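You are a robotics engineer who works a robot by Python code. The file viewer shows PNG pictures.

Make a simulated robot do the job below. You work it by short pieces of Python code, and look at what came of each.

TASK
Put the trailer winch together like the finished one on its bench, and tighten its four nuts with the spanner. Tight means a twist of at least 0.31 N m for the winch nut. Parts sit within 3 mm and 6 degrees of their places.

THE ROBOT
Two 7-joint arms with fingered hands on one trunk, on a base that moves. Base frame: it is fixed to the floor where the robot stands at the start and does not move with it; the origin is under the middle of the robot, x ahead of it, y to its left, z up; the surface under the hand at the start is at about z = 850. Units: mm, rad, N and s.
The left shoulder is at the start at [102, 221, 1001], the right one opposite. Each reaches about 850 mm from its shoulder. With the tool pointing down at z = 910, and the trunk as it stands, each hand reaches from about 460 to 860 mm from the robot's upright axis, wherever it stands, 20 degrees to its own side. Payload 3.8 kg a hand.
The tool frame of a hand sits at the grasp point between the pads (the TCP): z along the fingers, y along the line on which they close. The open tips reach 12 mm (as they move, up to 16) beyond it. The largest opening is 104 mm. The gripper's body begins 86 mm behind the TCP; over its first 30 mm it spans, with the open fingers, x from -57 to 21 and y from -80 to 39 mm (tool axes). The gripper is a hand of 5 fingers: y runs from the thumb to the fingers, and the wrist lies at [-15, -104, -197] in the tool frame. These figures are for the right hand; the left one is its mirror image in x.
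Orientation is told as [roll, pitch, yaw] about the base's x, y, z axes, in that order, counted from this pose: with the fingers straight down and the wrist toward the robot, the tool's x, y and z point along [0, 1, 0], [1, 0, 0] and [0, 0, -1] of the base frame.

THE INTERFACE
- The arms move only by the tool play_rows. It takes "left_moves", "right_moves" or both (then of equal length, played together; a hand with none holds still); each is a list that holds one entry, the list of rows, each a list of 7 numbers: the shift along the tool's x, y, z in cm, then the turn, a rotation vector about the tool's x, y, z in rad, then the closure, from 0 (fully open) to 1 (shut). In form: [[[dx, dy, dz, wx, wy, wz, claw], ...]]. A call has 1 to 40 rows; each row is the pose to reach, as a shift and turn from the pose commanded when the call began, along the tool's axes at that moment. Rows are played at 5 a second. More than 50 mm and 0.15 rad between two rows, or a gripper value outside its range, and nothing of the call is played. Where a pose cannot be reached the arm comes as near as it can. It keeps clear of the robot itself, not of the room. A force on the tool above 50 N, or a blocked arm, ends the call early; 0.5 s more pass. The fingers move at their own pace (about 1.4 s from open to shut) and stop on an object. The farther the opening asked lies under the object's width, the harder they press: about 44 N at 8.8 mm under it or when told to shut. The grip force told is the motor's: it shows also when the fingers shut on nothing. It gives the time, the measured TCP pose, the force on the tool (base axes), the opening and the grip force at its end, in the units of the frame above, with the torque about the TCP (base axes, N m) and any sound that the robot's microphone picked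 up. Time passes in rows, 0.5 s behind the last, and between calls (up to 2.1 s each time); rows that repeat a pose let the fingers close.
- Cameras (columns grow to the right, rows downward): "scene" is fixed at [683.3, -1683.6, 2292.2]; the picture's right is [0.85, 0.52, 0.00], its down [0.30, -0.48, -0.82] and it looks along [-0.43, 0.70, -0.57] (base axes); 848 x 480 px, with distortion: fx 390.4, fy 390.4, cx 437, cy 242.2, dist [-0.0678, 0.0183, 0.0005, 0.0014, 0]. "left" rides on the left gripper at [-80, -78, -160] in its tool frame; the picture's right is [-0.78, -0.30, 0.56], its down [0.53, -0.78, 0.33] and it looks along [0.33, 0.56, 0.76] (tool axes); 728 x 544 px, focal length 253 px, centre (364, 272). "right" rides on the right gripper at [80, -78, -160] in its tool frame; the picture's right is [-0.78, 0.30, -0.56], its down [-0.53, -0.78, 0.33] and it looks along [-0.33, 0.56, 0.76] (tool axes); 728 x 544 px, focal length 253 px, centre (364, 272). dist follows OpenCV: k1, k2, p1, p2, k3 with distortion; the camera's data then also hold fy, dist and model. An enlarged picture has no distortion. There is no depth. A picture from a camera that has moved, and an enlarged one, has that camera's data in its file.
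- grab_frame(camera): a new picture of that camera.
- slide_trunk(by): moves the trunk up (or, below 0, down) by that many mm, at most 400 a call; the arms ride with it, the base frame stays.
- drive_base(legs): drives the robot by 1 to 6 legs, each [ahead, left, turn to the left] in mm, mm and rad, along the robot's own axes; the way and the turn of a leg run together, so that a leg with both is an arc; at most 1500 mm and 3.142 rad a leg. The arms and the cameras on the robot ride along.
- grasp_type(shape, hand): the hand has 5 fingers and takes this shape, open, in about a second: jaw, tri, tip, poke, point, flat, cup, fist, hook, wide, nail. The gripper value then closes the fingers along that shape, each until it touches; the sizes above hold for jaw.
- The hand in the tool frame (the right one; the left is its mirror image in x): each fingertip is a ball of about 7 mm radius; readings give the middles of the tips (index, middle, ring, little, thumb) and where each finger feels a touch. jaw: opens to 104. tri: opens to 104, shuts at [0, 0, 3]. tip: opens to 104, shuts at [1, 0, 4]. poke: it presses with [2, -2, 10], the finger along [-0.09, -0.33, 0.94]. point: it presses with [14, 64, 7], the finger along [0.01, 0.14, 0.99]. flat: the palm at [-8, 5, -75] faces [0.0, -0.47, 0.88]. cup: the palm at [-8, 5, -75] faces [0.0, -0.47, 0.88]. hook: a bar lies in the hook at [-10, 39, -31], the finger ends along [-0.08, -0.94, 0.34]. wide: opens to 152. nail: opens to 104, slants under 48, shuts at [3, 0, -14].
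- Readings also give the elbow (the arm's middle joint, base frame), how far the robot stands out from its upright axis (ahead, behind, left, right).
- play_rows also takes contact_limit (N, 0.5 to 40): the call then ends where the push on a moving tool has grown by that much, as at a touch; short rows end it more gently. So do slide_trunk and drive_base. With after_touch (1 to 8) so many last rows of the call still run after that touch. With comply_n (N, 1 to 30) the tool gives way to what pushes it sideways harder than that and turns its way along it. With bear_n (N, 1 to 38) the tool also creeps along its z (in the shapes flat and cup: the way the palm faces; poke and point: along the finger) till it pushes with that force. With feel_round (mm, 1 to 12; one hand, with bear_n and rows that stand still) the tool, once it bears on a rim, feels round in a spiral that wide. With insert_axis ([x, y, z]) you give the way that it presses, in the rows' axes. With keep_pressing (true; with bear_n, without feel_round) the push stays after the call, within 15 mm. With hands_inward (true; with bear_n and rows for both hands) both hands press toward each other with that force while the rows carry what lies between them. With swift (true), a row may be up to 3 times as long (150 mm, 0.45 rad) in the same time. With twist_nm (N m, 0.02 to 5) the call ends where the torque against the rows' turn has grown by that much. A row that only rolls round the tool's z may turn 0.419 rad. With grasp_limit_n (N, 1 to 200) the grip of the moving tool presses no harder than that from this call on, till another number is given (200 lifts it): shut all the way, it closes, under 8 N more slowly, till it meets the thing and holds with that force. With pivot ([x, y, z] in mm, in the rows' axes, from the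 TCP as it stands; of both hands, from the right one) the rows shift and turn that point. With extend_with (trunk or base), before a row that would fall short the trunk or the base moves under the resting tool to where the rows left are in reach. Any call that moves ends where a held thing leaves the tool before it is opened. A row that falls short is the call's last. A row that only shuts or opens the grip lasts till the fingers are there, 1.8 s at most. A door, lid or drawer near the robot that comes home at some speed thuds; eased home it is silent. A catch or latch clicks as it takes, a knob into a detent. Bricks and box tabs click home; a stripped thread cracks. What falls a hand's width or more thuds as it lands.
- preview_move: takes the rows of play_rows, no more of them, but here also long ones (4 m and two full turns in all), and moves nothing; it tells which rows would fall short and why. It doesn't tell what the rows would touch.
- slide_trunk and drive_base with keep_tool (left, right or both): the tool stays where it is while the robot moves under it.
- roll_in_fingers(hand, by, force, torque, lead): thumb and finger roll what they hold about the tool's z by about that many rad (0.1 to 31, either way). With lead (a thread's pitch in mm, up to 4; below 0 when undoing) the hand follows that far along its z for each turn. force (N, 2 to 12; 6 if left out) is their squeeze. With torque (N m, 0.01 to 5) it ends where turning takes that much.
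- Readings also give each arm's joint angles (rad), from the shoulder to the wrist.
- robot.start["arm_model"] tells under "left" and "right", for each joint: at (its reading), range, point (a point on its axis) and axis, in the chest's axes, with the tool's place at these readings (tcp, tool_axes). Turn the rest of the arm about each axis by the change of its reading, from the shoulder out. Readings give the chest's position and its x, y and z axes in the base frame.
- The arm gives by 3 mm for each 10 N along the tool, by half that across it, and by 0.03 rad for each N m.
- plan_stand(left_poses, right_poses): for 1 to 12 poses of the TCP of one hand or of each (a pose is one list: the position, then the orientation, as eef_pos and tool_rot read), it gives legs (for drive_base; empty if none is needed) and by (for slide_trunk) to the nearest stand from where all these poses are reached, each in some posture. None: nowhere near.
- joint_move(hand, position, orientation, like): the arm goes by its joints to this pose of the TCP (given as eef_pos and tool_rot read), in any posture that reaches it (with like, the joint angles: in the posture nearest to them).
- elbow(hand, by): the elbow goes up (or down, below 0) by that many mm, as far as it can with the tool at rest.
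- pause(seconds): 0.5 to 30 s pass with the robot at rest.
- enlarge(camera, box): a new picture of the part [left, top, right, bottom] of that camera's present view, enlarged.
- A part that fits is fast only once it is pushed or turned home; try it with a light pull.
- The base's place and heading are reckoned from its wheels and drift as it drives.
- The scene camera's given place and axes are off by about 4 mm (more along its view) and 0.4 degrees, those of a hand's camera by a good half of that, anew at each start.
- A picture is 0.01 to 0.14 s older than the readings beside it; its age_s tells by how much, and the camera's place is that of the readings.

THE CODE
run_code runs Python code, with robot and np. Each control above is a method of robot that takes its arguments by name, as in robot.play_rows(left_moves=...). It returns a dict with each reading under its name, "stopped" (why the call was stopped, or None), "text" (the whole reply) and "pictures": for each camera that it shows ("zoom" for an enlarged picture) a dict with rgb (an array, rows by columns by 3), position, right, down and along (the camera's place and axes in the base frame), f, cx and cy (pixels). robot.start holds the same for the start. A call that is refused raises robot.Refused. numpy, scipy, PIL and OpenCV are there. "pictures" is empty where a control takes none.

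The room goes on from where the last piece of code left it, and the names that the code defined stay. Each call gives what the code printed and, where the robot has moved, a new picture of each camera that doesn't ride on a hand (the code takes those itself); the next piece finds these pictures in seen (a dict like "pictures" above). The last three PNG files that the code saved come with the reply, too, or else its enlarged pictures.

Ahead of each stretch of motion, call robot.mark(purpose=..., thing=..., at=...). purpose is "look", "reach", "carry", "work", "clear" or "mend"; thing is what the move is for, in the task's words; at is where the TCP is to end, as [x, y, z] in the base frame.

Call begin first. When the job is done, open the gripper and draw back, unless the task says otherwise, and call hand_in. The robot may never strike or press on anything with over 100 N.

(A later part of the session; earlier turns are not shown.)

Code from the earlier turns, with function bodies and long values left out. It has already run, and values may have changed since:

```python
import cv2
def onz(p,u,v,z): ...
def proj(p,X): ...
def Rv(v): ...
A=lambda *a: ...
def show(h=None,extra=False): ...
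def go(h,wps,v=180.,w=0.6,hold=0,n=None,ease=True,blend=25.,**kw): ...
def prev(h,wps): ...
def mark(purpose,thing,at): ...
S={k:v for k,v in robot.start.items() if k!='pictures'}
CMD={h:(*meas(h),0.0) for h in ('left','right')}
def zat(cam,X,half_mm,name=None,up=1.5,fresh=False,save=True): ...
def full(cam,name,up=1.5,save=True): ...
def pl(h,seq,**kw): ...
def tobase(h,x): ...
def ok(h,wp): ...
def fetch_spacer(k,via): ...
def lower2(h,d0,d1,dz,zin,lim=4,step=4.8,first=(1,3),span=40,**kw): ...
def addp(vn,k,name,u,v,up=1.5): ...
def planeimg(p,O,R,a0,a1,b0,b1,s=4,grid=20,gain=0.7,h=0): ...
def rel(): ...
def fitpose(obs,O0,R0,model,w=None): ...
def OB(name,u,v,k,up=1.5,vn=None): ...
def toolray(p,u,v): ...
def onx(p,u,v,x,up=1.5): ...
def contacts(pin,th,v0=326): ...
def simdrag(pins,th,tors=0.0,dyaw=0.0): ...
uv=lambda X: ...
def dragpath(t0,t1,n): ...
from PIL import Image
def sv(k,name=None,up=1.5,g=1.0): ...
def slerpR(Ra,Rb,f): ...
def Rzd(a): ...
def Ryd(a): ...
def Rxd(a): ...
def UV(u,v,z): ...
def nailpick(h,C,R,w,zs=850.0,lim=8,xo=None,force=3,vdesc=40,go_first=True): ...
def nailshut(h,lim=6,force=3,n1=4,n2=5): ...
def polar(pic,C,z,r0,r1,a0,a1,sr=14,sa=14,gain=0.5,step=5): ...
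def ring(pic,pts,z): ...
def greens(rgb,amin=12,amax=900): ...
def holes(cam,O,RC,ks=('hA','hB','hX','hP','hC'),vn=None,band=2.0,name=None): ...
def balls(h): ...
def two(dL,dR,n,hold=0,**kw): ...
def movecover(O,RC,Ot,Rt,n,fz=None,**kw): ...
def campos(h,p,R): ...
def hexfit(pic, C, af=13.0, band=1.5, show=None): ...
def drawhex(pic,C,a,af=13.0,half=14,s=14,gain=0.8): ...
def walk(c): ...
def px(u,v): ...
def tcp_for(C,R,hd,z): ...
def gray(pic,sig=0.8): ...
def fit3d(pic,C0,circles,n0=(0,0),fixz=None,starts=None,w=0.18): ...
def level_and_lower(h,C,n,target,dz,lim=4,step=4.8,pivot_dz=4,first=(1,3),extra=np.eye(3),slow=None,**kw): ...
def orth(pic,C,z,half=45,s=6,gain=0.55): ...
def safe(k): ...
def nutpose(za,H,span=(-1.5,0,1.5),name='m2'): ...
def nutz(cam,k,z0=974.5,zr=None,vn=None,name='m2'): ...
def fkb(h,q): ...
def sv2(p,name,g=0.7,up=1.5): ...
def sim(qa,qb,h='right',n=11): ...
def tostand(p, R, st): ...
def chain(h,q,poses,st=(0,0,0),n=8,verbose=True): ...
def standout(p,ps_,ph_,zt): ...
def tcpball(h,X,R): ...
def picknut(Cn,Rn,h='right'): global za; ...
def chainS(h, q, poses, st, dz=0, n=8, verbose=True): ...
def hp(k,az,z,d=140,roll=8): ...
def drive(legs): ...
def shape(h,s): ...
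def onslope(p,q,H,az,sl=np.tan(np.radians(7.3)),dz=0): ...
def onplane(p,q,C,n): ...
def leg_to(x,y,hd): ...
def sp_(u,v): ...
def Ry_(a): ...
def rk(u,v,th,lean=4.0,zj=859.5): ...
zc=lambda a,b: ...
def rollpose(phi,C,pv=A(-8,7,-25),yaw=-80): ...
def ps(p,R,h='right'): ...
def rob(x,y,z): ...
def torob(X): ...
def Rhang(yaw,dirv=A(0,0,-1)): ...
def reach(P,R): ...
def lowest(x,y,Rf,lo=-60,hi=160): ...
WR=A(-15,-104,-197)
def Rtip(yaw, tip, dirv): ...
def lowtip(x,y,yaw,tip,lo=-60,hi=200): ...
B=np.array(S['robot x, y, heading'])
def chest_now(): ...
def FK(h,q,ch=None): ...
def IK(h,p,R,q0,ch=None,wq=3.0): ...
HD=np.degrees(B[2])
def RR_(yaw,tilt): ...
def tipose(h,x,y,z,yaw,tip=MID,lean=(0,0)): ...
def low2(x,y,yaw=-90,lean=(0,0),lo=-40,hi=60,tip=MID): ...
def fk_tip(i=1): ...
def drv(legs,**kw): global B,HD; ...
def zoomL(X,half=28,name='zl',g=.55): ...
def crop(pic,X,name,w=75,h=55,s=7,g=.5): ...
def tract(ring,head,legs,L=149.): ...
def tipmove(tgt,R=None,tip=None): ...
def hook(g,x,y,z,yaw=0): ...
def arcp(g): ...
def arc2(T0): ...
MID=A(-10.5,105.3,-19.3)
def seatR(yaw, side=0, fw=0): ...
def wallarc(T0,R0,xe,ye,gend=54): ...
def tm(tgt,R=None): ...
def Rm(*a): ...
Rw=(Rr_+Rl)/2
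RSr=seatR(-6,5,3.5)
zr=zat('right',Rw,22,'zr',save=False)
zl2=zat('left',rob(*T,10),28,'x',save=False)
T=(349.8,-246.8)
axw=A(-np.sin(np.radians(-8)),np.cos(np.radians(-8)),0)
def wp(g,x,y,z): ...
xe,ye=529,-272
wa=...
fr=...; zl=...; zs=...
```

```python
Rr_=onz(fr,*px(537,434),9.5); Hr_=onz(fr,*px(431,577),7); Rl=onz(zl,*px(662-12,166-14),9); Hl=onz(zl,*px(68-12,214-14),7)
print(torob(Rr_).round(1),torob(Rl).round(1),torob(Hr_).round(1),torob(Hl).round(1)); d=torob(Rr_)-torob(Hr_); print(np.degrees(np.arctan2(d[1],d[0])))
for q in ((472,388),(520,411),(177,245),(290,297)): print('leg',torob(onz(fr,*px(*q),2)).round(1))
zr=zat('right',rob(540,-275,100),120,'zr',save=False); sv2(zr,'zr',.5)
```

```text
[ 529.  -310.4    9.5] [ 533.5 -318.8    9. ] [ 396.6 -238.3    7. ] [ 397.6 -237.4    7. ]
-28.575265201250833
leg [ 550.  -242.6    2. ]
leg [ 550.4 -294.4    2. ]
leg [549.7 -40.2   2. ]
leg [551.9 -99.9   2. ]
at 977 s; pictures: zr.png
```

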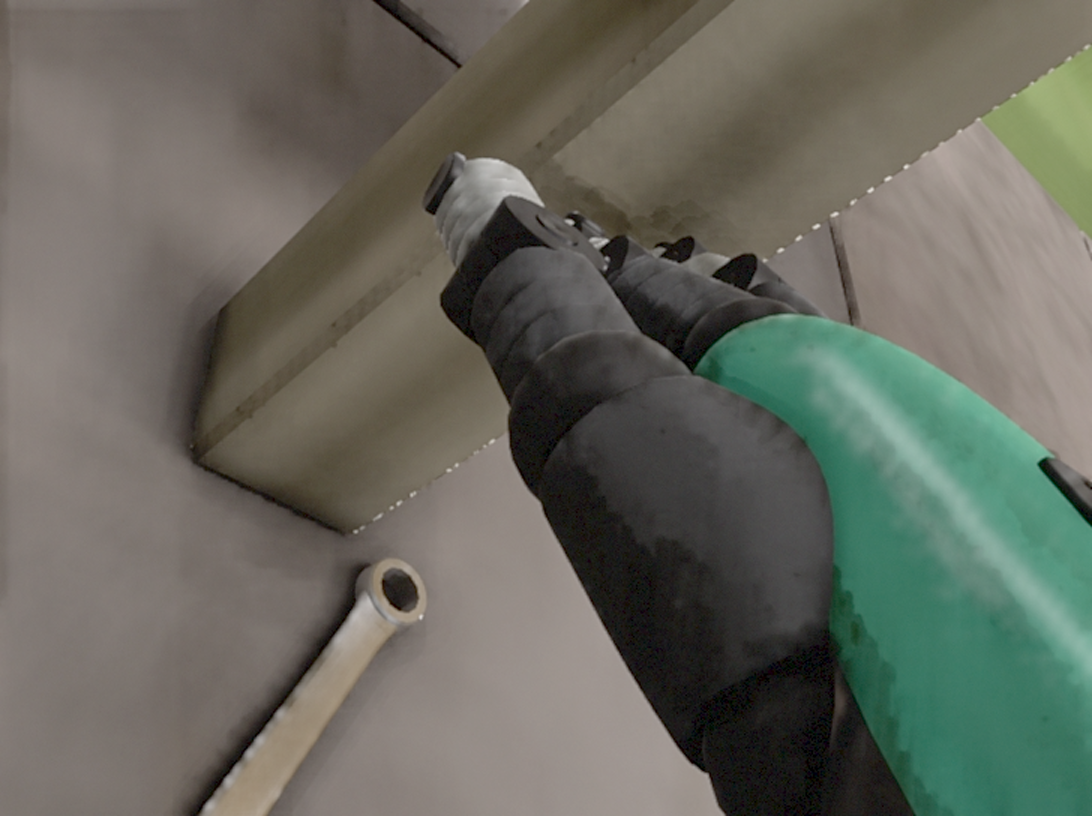

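```python
import inspect
print(S.keys())
print(S['text'])
pL=full('left','L'); pR=full('right','R'); pS=full('scene','Sc')
print(torob(pL['position']),torob(pR['position']))
```

```text
dict_keys(['stopped', 'text', 'time', 'left_eef_pos', 'left_tool_rot', 'left_wrist_force', 'left_wrist_torque', 'left_gripper_width', 'left_gripper_force', 'left_shape', 'left_fingertips', 'left_joint angles', 'left_elbow', 'right_eef_pos', 'right_tool_rot', 'right_wrist_force', 'right_wrist_torque', 'right_gripper_width', 'right_gripper_force', 'right_shape', 'right_fingertips', 'right_joint angles', 'right_elbow', 'trunk travel left (down, up)', 'robot x, y, heading', 'stands out', 'chest position', 'chest axes', 'arm_model', "left joints allow a turn about the tool's z of", 'left_mean force', 'right_mean force', 'left_touch', 'stopped in row 6 (left hand)', 'stopped in row 20 (left hand)', "right joints allow a turn about the tool's z of", 'right_touch', 'stopped in row 20 (right hand)', 'stopped in row 4 (left hand)', 'stopped in row 9 (left hand)', 'stopped in row 11 (left hand)', 'left hand out of reach, approached as far as the arm can', 'stopped in row 23 (right hand)', 'stopped in row 7 (left hand)', 'stopped in row 8 (left hand)', 'stopped in row 29 (right hand)', 'stopped in row 15 (left hand)', 'stopped in row 10 (left hand)', 'stopped in row 3 (right hand)', 'fingers rolled', 'strokes', 'stopped in row 13 (left hand)', 'stopped in row 6 (right hand)', 'stopped in row 8 (right hand)', 'heard', 'stopped in row 4 (right hand)', 'right_still pressing with', 'stopped in row 5 (right hand)', 'stopped in row 13 (right hand)', 'stopped in row 12 (right hand)', 'stopped in row 7 (right hand)'])
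time: 977.4
left_eef_pos: [-188.7, 1073.7, 269.1]
left_tool_rot: [-0.003, 1.081, 1.743]
left_wrist_force: [-0.6, 0.1, -0.7]
left_wrist_torque: [0.02, 0.0, 0.02]
left_gripper_width: 34.7
left_gripper_force: 0.0
left_shape: nail
left_fingertips: [[-2.0, 25.2, -14.2], [8.7, -3.9, -48.0], [25.5, -7.5, -55.6], [37.3, -7.6, -62.3], [-2.7, -24.6, -15.6]]
left_joint angles: [-0.358, 1.183, -0.37, 1.48, 2.164, -0.476, 0.691]
left_elbow: [-308.9, 1171.6, 772.7]
right_eef_pos: [164.4, 511.8, 107.7]
right_tool_rot: [-0.06, -0.148, -0.035]
right_wrist_force: [-0.6, -0.8, -0.2]
right_wrist_torque: [0.02, 0.0, 0.03]
right_gripper_width: 0.0
right_gripper_force: 0.0
right_shape: flat
right_fingertips: [[10.4, 94.1, -20.6], [-11.1, 106.2, -19.9], [-31.9, 98.4, -23.9], [-55.1, 75.8, -37.1], [39.5, 57.1, -47.4]]
right_joint angles: [0.55, 0.309, -0.92, 0.738, -1.257, -0.581, 2.278]
right_elbow: [-79.9, 420.7, 585.1]
right joints allow a turn about the tool's z of: [1.047, -1.047]
trunk travel left (down, up): [0.0, 456.0]
robot x, y, heading: [-302.3, 675.7, 0.172]
stands out: [538.0, 389.0, 560.0, 363.0]
chest position: [-182.6, 694.8, 889.5]
chest axes: [[0.8458, 0.148, -0.5126], [-0.1724, 0.985, -0.0001], [0.5049, 0.0884, 0.8587]]
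[260.442 476.759 415.4  ] [ 352.427 -132.474  249.   ]
at 977 s; pictures: L.png, R.png, Sc.png
```

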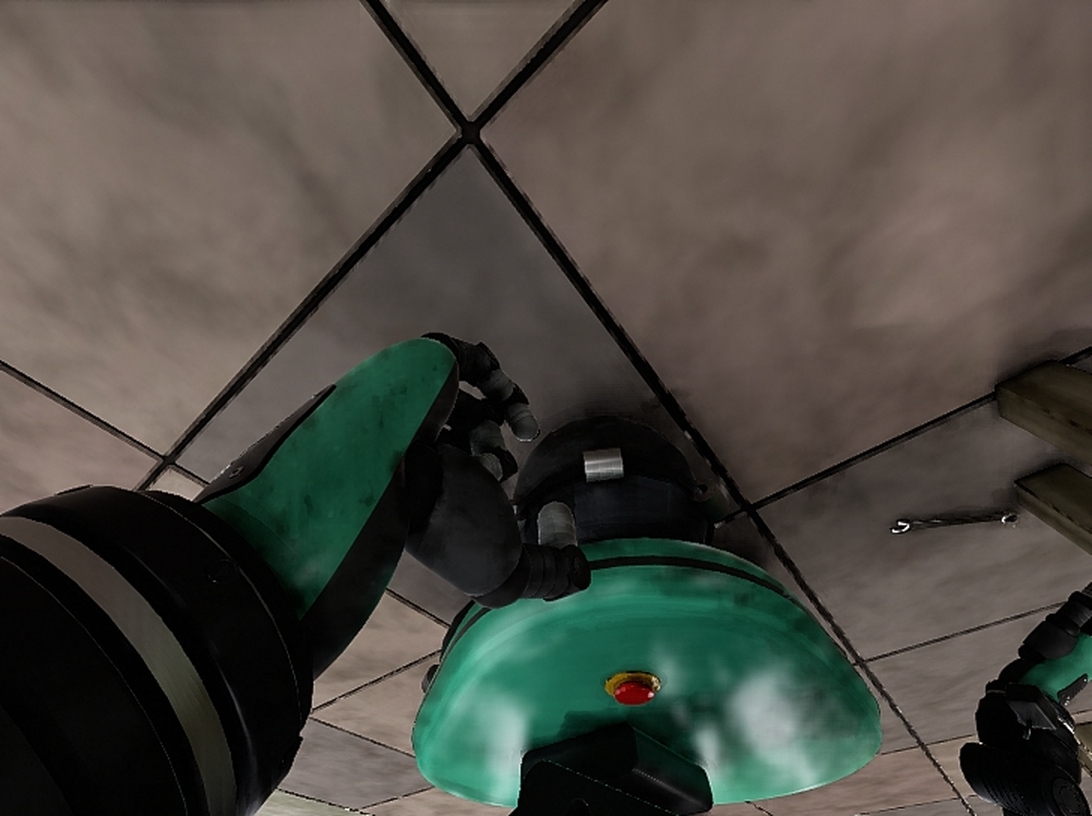

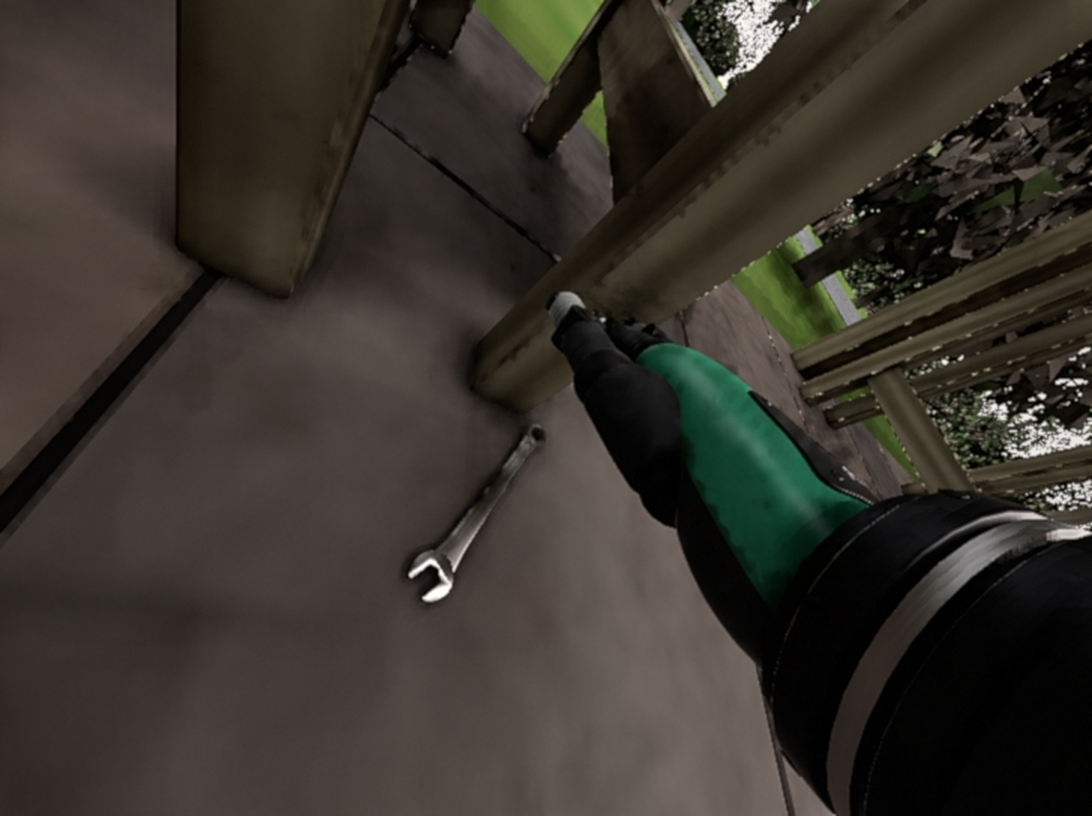

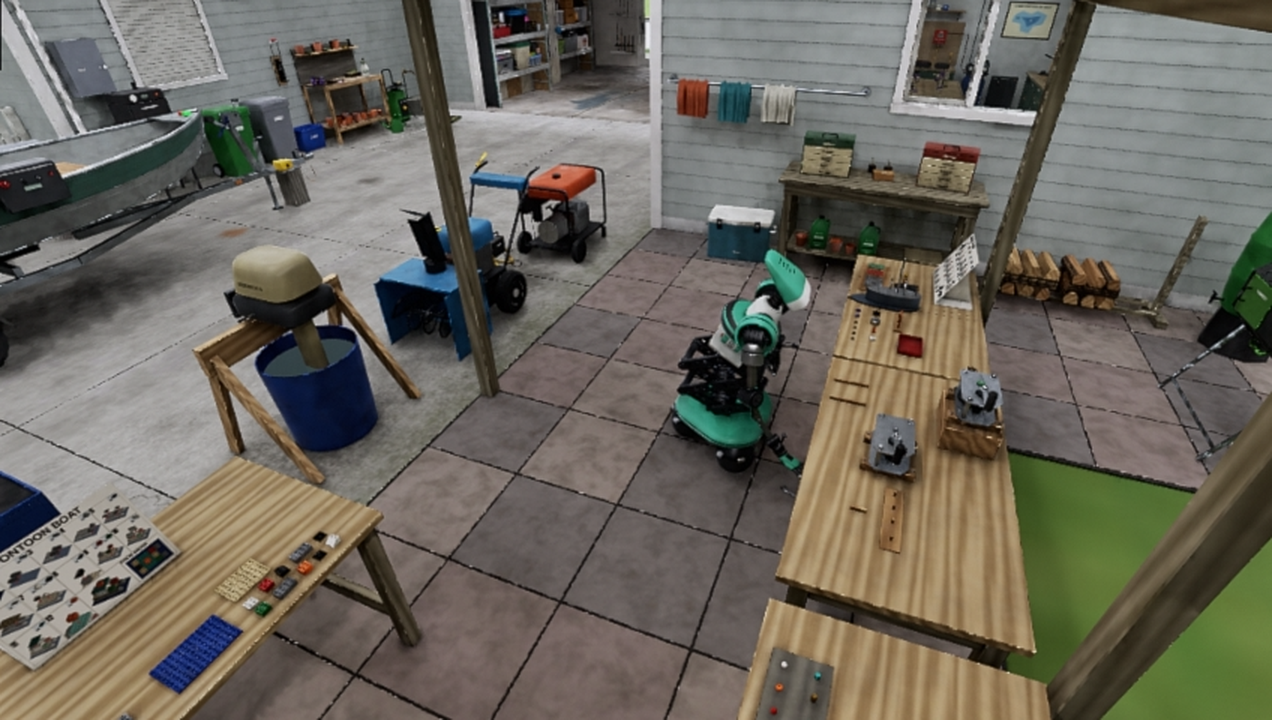

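```python
print(fk_tip(), tipmove((529.6,-272,143.7)))
print(RSr, axw, wa if 'wa' in globals() else None)
p,R,c=CMD['right']
t0=torob(p+R@MID); print('cmd tip',t0)
w1=tipmove((t0[0]+20,t0[1],t0[2]))
print(prev('right',[w1]))
mark('look','bench leg (feel its face)',w1[0])
r=go('right',[w1],v=10,n=20,ease=False,contact_limit=1.5)
print(S['stopped'],fk_tip(),S['right_wrist_force'],S.get('right_touch'),S['right_fingertips'][1])
```

```text
[ 529.564 -272.     143.666] (array([165.275, 511.265, 108.332]), array([[ 0.043,  0.988,  0.147],
       [ 0.997, -0.035, -0.062],
       [-0.056,  0.149, -0.987]]), 0.0)
[[ 0.137  0.685 -0.716]
 [ 0.986 -0.163  0.033]
 [-0.094 -0.71  -0.697]] [0.139 0.99  0.   ] [(array([ -3.462, 505.731,  72.986]), array([[-0.033,  0.702, -0.711],
       [ 0.995, -0.044, -0.09 ],
       [-0.094, -0.71 , -0.697]]), 0.0), (array([ -1.653, 505.79 ,  81.247]), array([[-0.033,  0.702, -0.711],
       [ 0.995, -0.044, -0.09 ],
       [-0.094, -0.71 , -0.697]]), 0.0), (array([  5.204, 506.011,  87.312]), array([[-0.027,  0.75 , -0.661],
       [ 0.995, -0.042, -0.088],
       [-0.094, -0.66 , -0.746]]), 0.0), (array([ 28.621, 506.767,  96.431]), array([[-0.012,  0.844, -0.536],
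       [ 0.996, -0.039, -0.084],
       [-0.092, -0.535, -0.84 ]]), 0.0), (array([ 67.872, 508.034, 105.19 ]), array([[ 0.007,  0.937, -0.35 ],
       [ 0.996, -0.036, -0.078],
       [-0.086, -0.348, -0.934]]), 0.0), (array([109.895, 509.391, 109.723]), array([[ 0.024,  0.989, -0.148],
       [ 0.997, -0.035, -0.072],
       [-0.076, -0.146, -0.986]]), 0.0), (array([144.845, 510.521, 110.124]), array([[ 0.036,  0.999,  0.026],
       [ 0.997, -0.034, -0.066],
       [-0.065,  0.028, -0.997]]), 0.0), (array([159.894, 511.007, 109.164]), array([[ 0.041,  0.993,  0.112],
       [ 0.997, -0.034, -0.063],
       [-0.059,  0.115, -0.992]]), 0.0), (array([164.684, 511.162, 108.565]), array([[ 0.043,  0.988,  0.147],
       [ 0.997, -0.035, -0.062],
       [-0.056,  0.149, -0.987]]), 0.0)]
cmd tip [ 529.    -272.     143.932]
every row is in reach
right fingertips at the last pose, as now bent (base frame): [[275.0, 524.0, 143.0], [286.0, 501.0, 144.0], [276.0, 481.0, 149.0], [252.0, 459.0, 160.0], [235.0, 555.0, 161.0]]
stopped in row 8 (right hand): the force on the tool changed by as much as was asked; the commanded pose now lies on the row's line, as far along as the tool got [ 535.726 -272.463  144.472] [0.0, -0.6, 0.4] [None, [-6.9, 113.5, -17.9], None, None, None] [-11.1, 106.2, -19.9]
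at 979 s; pictures: scene
```

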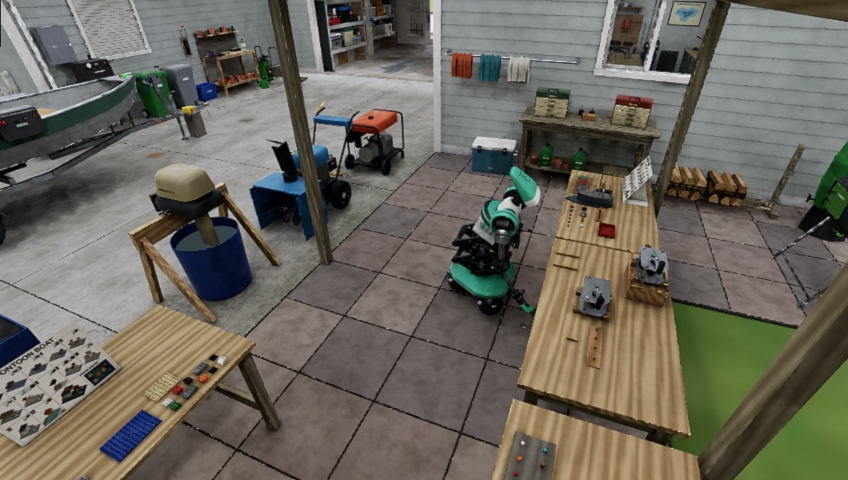

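```python
WALL0=rob(543.4,-272.5,144); print(WALL0)
pR=full('right','R',save=False)
# top-down plan image in robot frame
Rr=Rzd(HD)
def plan(p,x0,x1,y0,y1,name,h=5,s=4,gain=0.55):
    xs=np.arange(x1,x0,-1/s); ys=np.arange(y1,y0,-1/s)
    Yg,Xg=np.meshgrid(ys,xs)
    P=np.stack([Xg,Yg,np.full_like(Xg,h)],-1).reshape(-1,3)@Rzd(np.degrees(B[2])).T+A(B[0],B[1],0)
    q=proj(p,P).reshape(Xg.shape+(2,)).astype(np.float32)
    im=cv2.remap(np.asarray(p['rgb']).astype(np.uint8),q[...,0],q[...,1],cv2.INTER_CUBIC)
    im=np.ascontiguousarray((255*(im/255.)**gain).astype(np.uint8))
    for x in range(int(np.ceil(x0/20)*20),int(x1)+1,20):
        cv2.putText(im,str(x),(2,int((x1-x)*s)+4),0,0.4,(255,255,0),1)
        for y in range(int(np.ceil(y0/20)*20),int(y1)+1,20):
            cv2.drawMarker(im,(int((y1-y)*s),int((x1-x)*s)),(0,255,255),cv2.MARKER_CROSS,5,1)
    for y in range(int(np.ceil(y0/20)*20),int(y1)+1,20): cv2.putText(im,str(y),(int((y1-y)*s)-16,12),0,0.4,(255,255,0),1)
    Image.fromarray(im).save(name+'.png')
    return lambda u,v:(round(x1-v/s,1),round(y1-u/s,1))
z=zat('right',rob(470,-270,3),105,'zr',save=False)
fR=plan(z,370,570,-340,-200,'planR')
zl=zat('left',rob(470,-270,3),120,'zl',save=False)
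fL=plan(zl,370,570,-340,-200,'planL')
```

```text
[279.721 500.226 144.   ]
at 979 s; pictures: planR.png, planL.png
```

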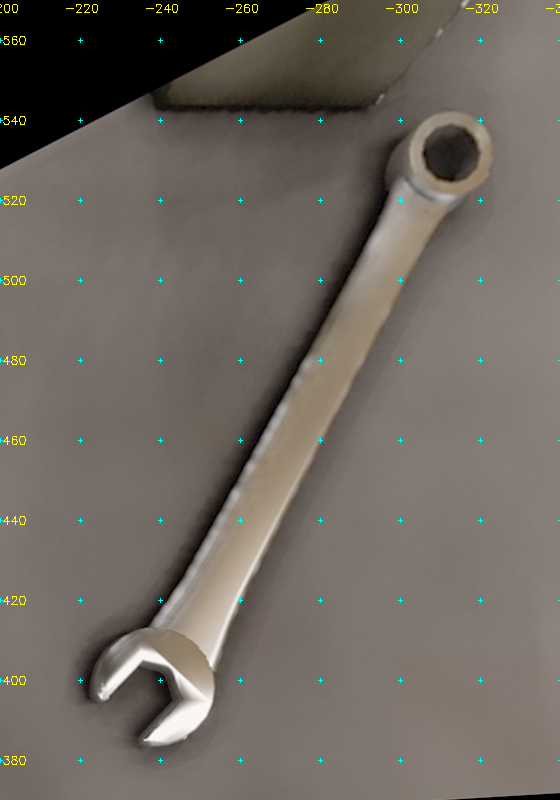

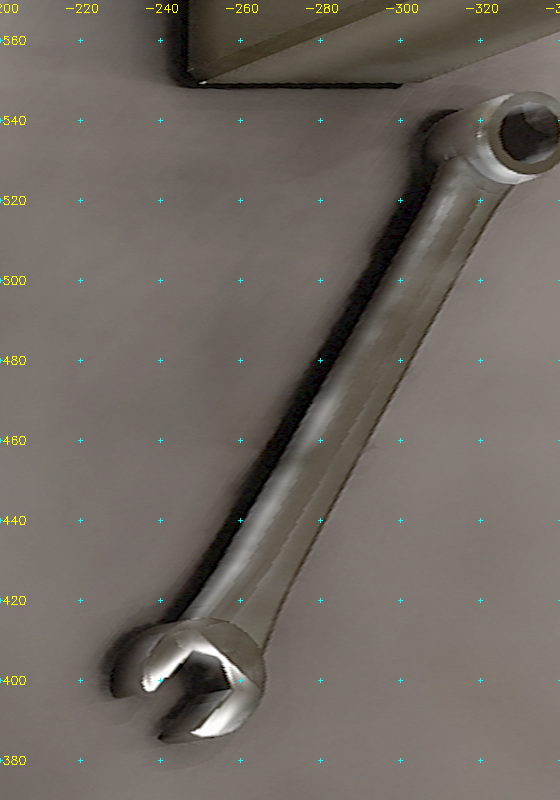

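```python
def TM(x,y,z,Rr=None):
    R=Rzd(HD)@(RSr if Rr is None else Rr)
    return (rob(x,y,z)-R@MID,R,0.0)
def leanR(dx,dy,R0=None):
    # tilt the hand so the wrist is shifted by (dx,dy) mm from where it is in R0
    R0=RSr if R0 is None else R0
    return Rv(A(-dy,dx,0)/274.6)@R0
print('wrist rel tip',RSr@(WR-MID))
D=42
P=[A(418.8-D,-233.8)]
for k in range(10):
    a=np.radians(196+2.7*(k+0.5)); P.append(P[-1]+10*A(np.cos(a),np.sin(a)))
P=np.array(P); print(P.round(1))
wps=[TM(P[0][0]+4,P[0][1]+5,30)]
for i,q in enumerate(P):
    dx=0.5*max(0,345-q[0])
    wps.append(TM(q[0],q[1],9.3,leanR(dx,0)))
print(prev('right',wps))
```

```text
wrist rel tip [-16.7    23.888 273.047]
[[ 376.8 -233.8]
 [ 367.3 -236.8]
 [ 357.9 -240.2]
 [ 348.6 -244.1]
 [ 339.6 -248.4]
 [ 330.8 -253.1]
 [ 322.2 -258.2]
 [ 313.9 -263.7]
 [ 305.8 -269.7]
 [ 298.  -275.9]
 [ 290.6 -282.6]]
every row is in reach
right fingertips at the last pose, as now bent (base frame): [[21.0, 469.0, 17.0], [33.0, 446.0, 9.0], [32.0, 427.0, 20.0], [30.0, 406.0, 48.0], [21.0, 503.0, 59.0]]
at 979 s; pictures: scene
```

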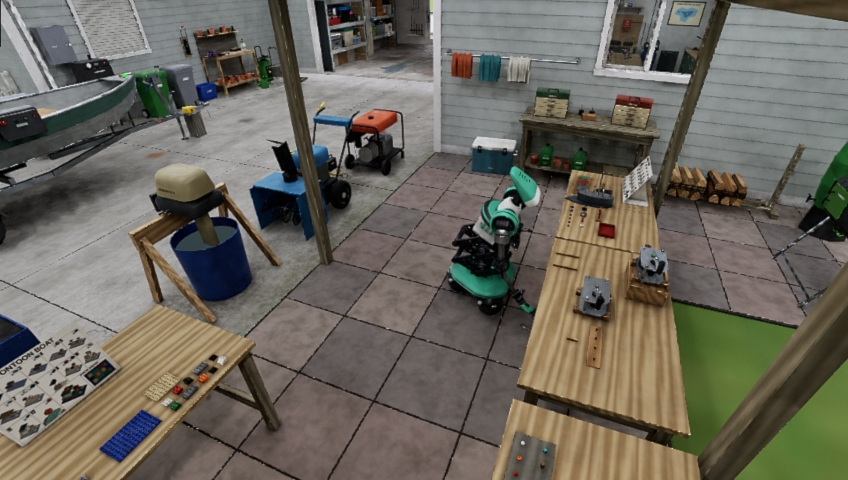

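```python
hv=TM(P[0][0]+3,P[0][1]+5,26)
mid=wp(27,450,-255,85)
mark('mend','spanner',hv[0])
assert ok('right',[mid,hv])
go('right',[mid,hv],v=160,w=0.6)
print(fk_tip())
drv([[42,0,0]])
RS=Rzd(HD)@RSr
print(fk_tip(),S['stands out'])
z=zat('right',rob(420,-265,3),115,'zr',save=False)
fR=plan(z,320,530,-340,-200,'planR')
zoomL(rob(375,-236,12),35,'zl')
```

```text
[ 379.967 -229.066   24.684]
None [-260.2    680.4      0.173] uv [-138.1  715.2] None
[ 379.627 -227.302   25.663] [415.0, 369.0, 560.0, 346.0]
at 983 s; pictures: scene, planR.png, zl.png
```

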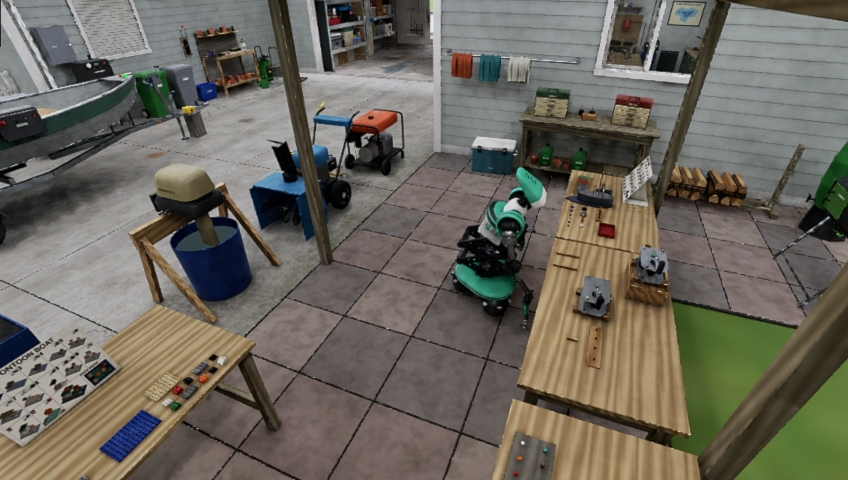

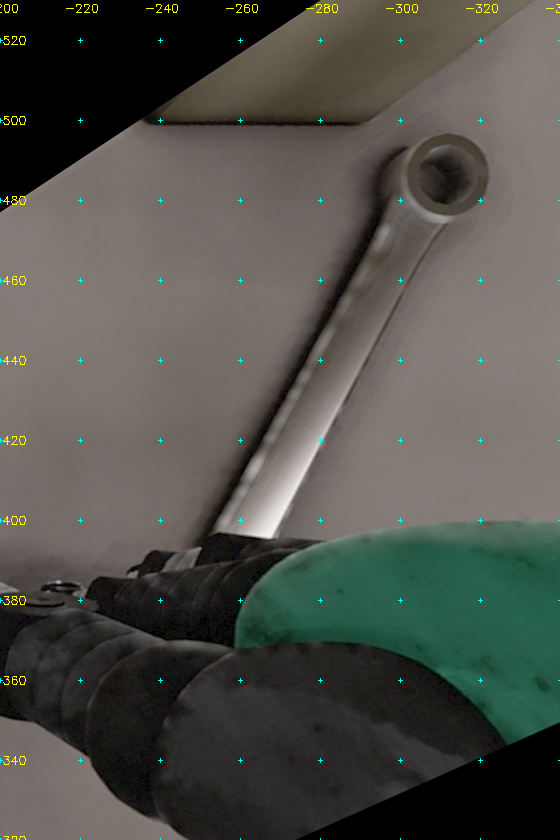

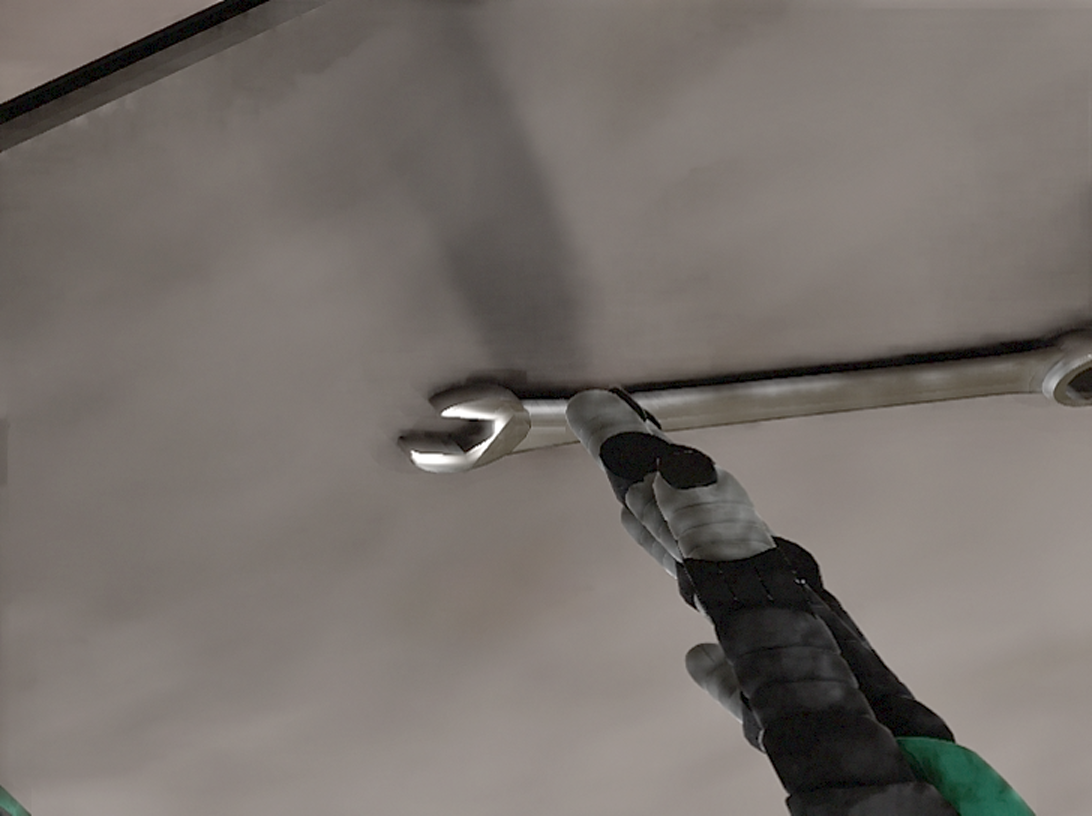

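```python
P=[A(375.5,-231.3)]
for k in range(10):
    a=np.radians(196+2.7*(k+0.5)); P.append(P[-1]+10*A(np.cos(a),np.sin(a)))
P=np.array(P)
dn=TM(379.5,-226.5,9.6)
mark('mend','spanner',dn[0])
go('right',[dn],v=30,contact_limit=4)
print(S['stopped'],fk_tip(),S['right_touch'] if 'right_touch' in S else None)
wps=[TM(q[0],q[1],9.6,leanR(0.5*max(0,345-q[0]),0)) for q in P[:6]]
mark('mend','spanner',wps[-1][0])
go('right',wps,v=30,blend=3,contact_limit=6)
print(S['stopped'],fk_tip(),S['right_wrist_force'])
zoomL(rob(380,-260,8),50,'zl')
z=zat('right',rob(400,-270,3),115,'zr',save=False)
fR=plan(z,290,520,-340,-200,'planR')
```

```text
None [ 379.353 -226.544   11.063] [None, [-6.9, 113.5, -17.9], None, None, None]
None [ 325.949 -250.908    8.599] [0.0, 1.4, -0.5]
at 988 s; pictures: scene, zl.png, planR.png
```

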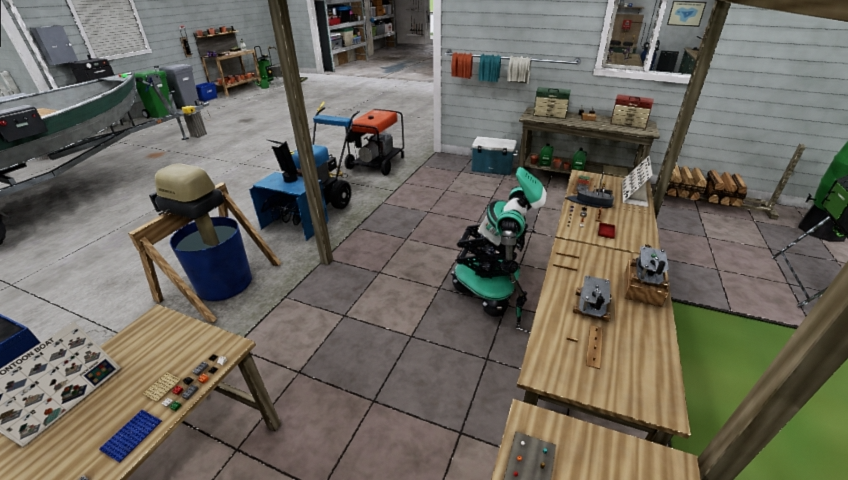

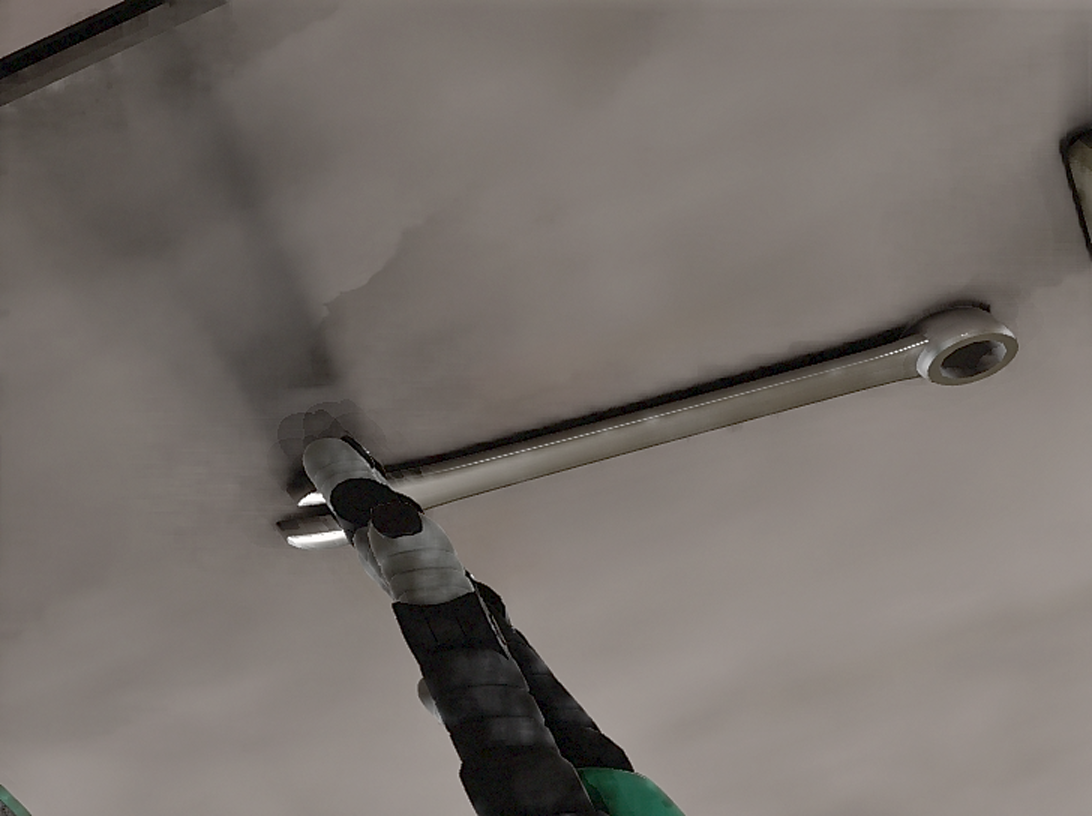

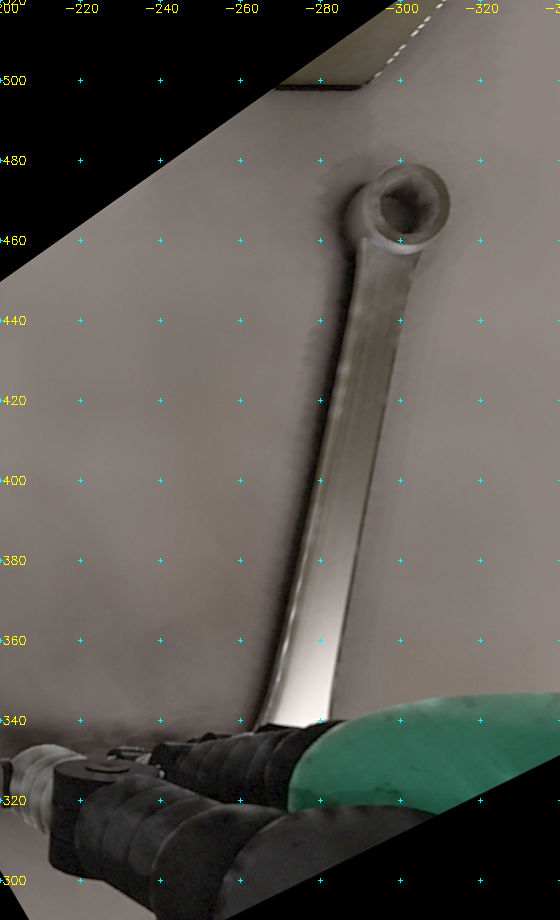

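```python
print(S['stands out'])
up=TM(326,-250,28)
mark('mend','spanner',up[0])
go('right',[up],v=80)
print(S['stands out'])
drv([[82,-36,0]])
RS=Rzd(HD)@RSr
print(fk_tip(),S['stands out'])
z=zat('right',rob(385,-265,3),55,'zr',save=False)
print(torob(z['position']))
fR=plan(z,345,435,-310,-220,'planR',h=9,s=8)
zl=zat('left',rob(385,-265,3),55,'zl',save=False)
fL=plan(zl,345,435,-310,-220,'planL',h=9,s=8)
```

```text
[372.0, 369.0, 560.0, 353.0]
[363.0, 369.0, 560.0, 387.0]
None [-172.8    660.3      0.169] uv [-55.5 680.3] None
[ 325.761 -248.577   28.089] [363.0, 391.0, 560.0, 387.0]
[ 312.047 -132.574  247.5  ]
at 991 s; pictures: scene, planR.png, planL.png
```

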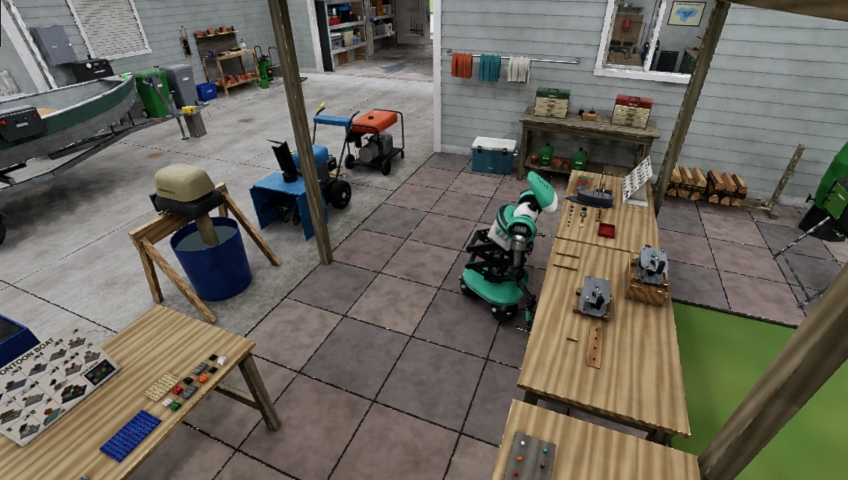

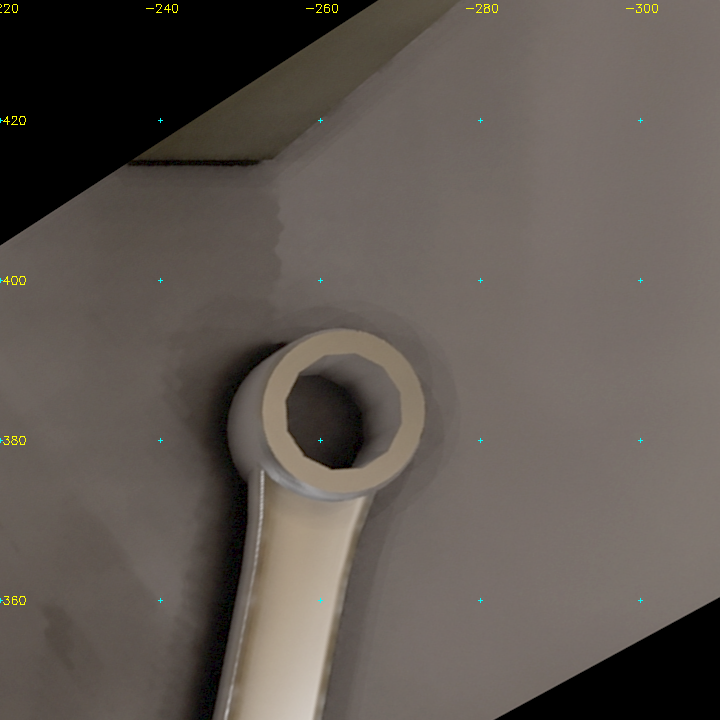

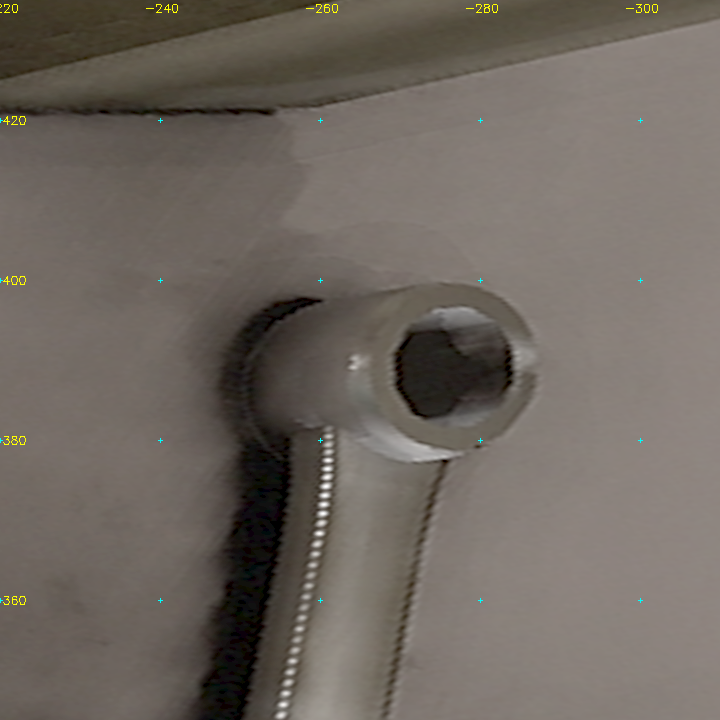

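```python
RL=leanR(-17,0)
hv=TM(380.8,-263,22,RL); dn=TM(380.8,-263,9.5,RL)
print(prev('right',[hv,dn]))
mark('mend','spanner',dn[0])
go('right',[TM(365,-260,26,RL),hv],v=70,contact_limit=6)
print(S['stopped'],fk_tip(),S['stands out'])
if S['stopped'] is None:
    go('right',[dn],v=8,ease=False,contact_limit=5)
    print(S['stopped'],fk_tip(),S['right_wrist_force'],S['text'].count('right_touch'),S['right_touch'],S['stands out'])
zoomL(rob(384,-263,10),22,'zl')
```

```text
every row is in reach
right fingertips at the last pose, as now bent (base frame): [[238.0, 487.0, 16.0], [248.0, 465.0, 10.0], [245.0, 444.0, 20.0], [238.0, 423.0, 46.0], [228.0, 520.0, 58.0]]
None [ 380.901 -264.182   23.1  ] [396.0, 391.0, 560.0, 362.0]
None [ 383.753 -261.773    9.646] [-0.1, 0.2, 2.4] 1 [None, [-10.7, 108.1, -19.8], None, None, None] [393.0, 391.0, 560.0, 346.0]
at 996 s; pictures: scene, zl.png
```

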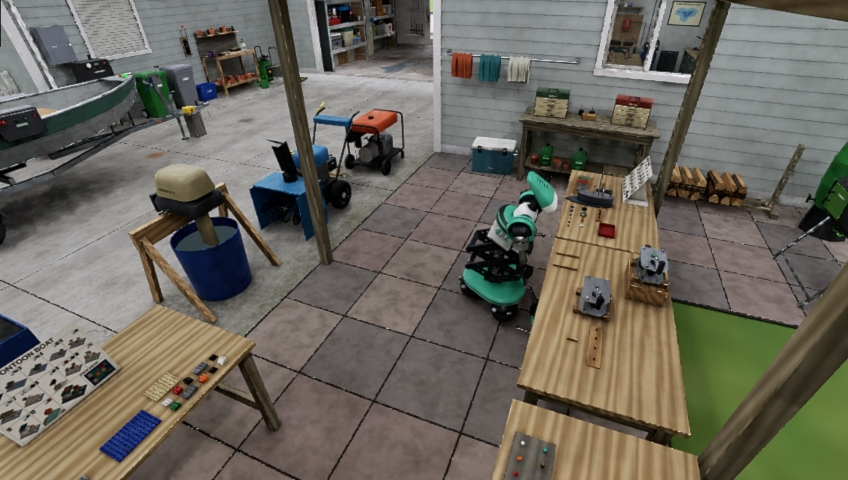

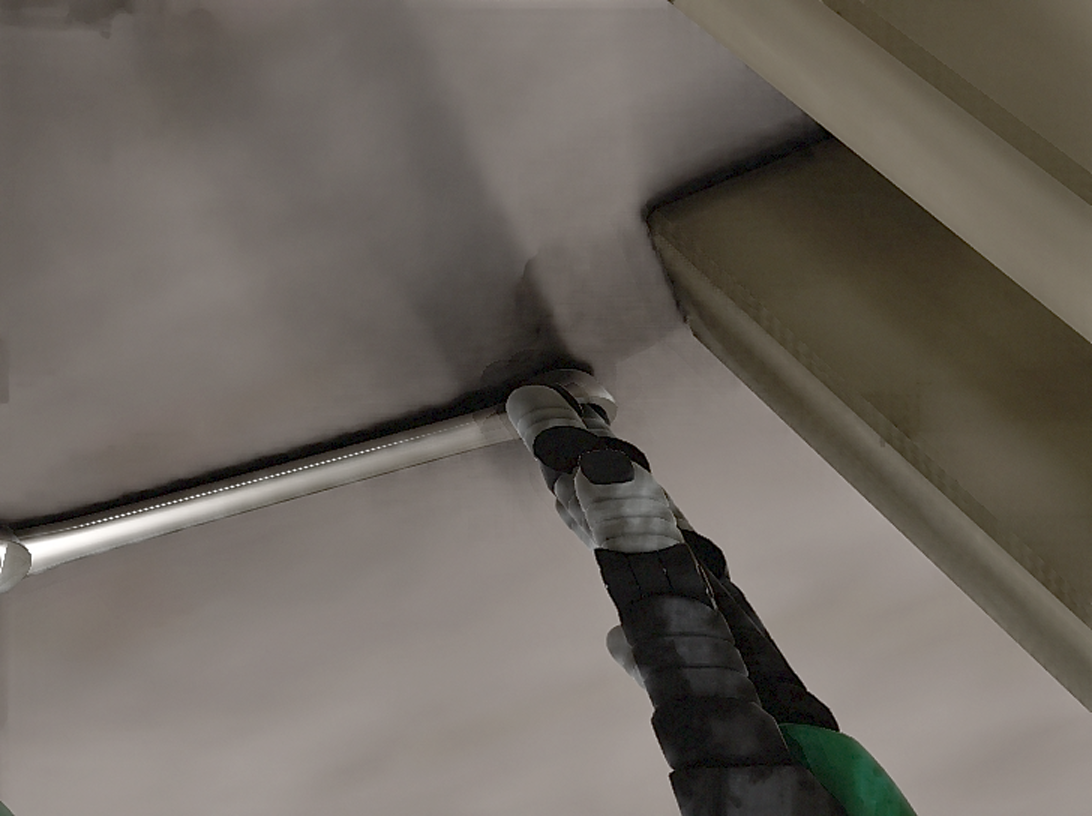

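```python
w_=[TM(380,-261.5,9.8,RL),TM(350,-253.5,9.8)]
mark('mend','spanner',w_[-1][0])
go('right',w_,v=30,blend=2,contact_limit=7)
print(S['stopped'],fk_tip(),S['right_wrist_force'],S['right_touch'])
zl=zat('left',rob(290,-245,3),110,'zl',save=False)
fL=plan(zl,170,430,-320,-180,'planL',h=5,s=4)
z=zat('right',rob(280,-245,3),110,'zr',save=False)
fR=plan(z,170,430,-320,-180,'planR',h=6,s=4)
```

```text
None [ 352.206 -253.448    9.216] [1.3, 0.0, 0.7] [None, [-10.2, 107.7, -19.9], None, None, None]
at 998 s; pictures: scene, planL.png, planR.png
```

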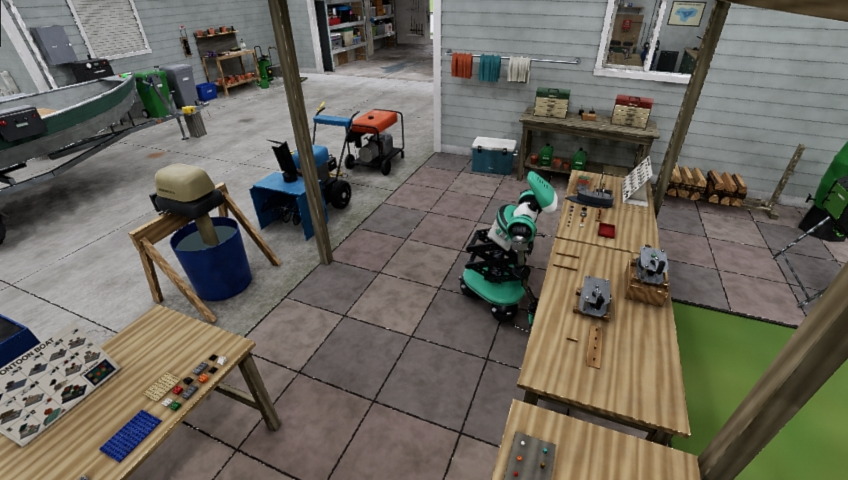

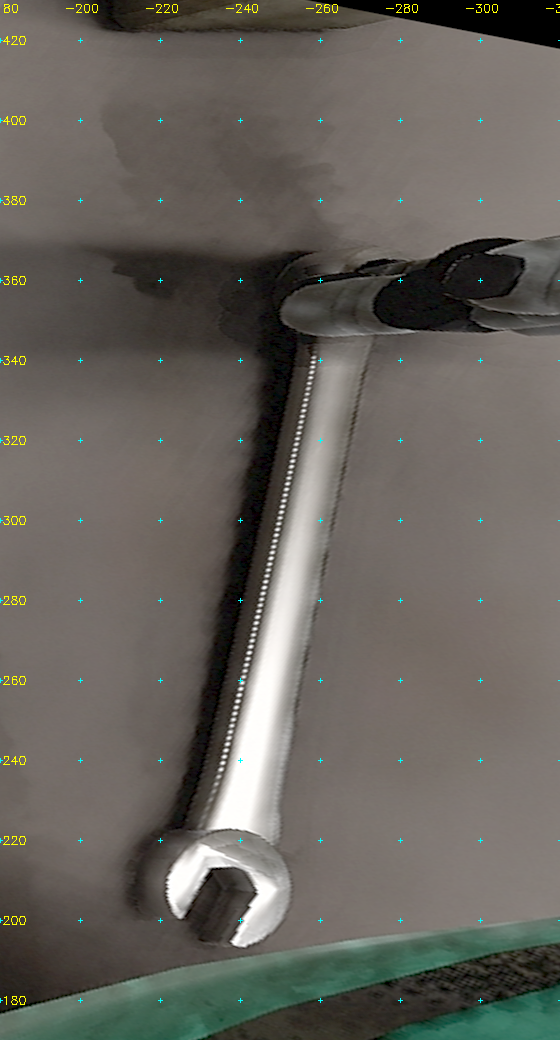

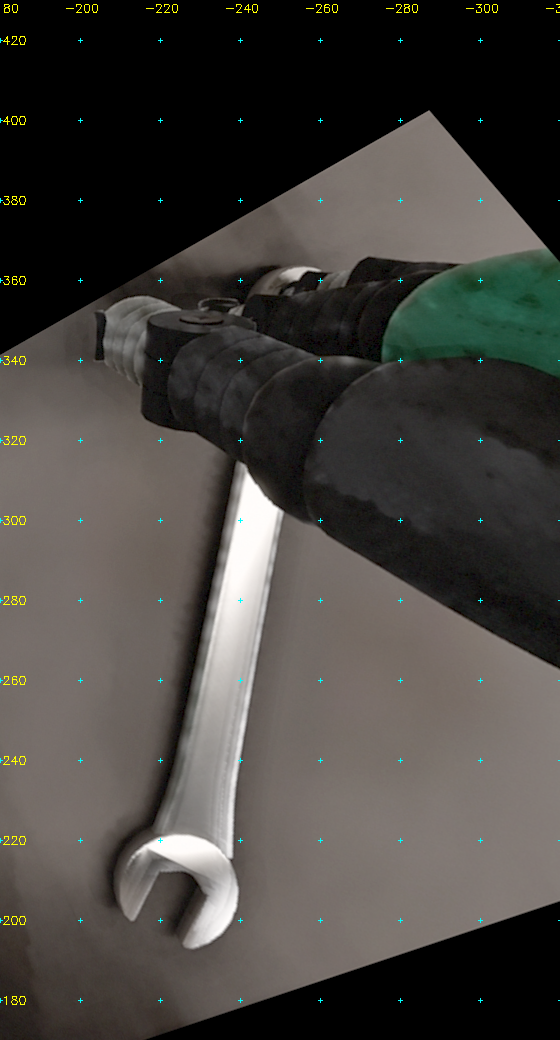

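```python
axw=A(np.sin(np.radians(5)),np.cos(np.radians(5)),0)
print(wp(45,500,-262,126)[1].round(2), (wp(45,500,-262,126)[1]@(WR-MID)).round())
for x in (470,480,490,500,510):
    print(x,prev('right',[wp(20,400,-256,80),wp(45,x,-262,126)]).split('\n')[0][:200])
```

```text
[[ 0.02  1.   -0.01]
 [ 1.   -0.02 -0.03]
 [-0.03 -0.01 -1.  ]] [-207.    5.  180.]
470 every row is in reach
480 every row is in reach
490 every row is in reach
500 every row is in reach
510 every row is in reach
at 998 s; pictures: scene
```

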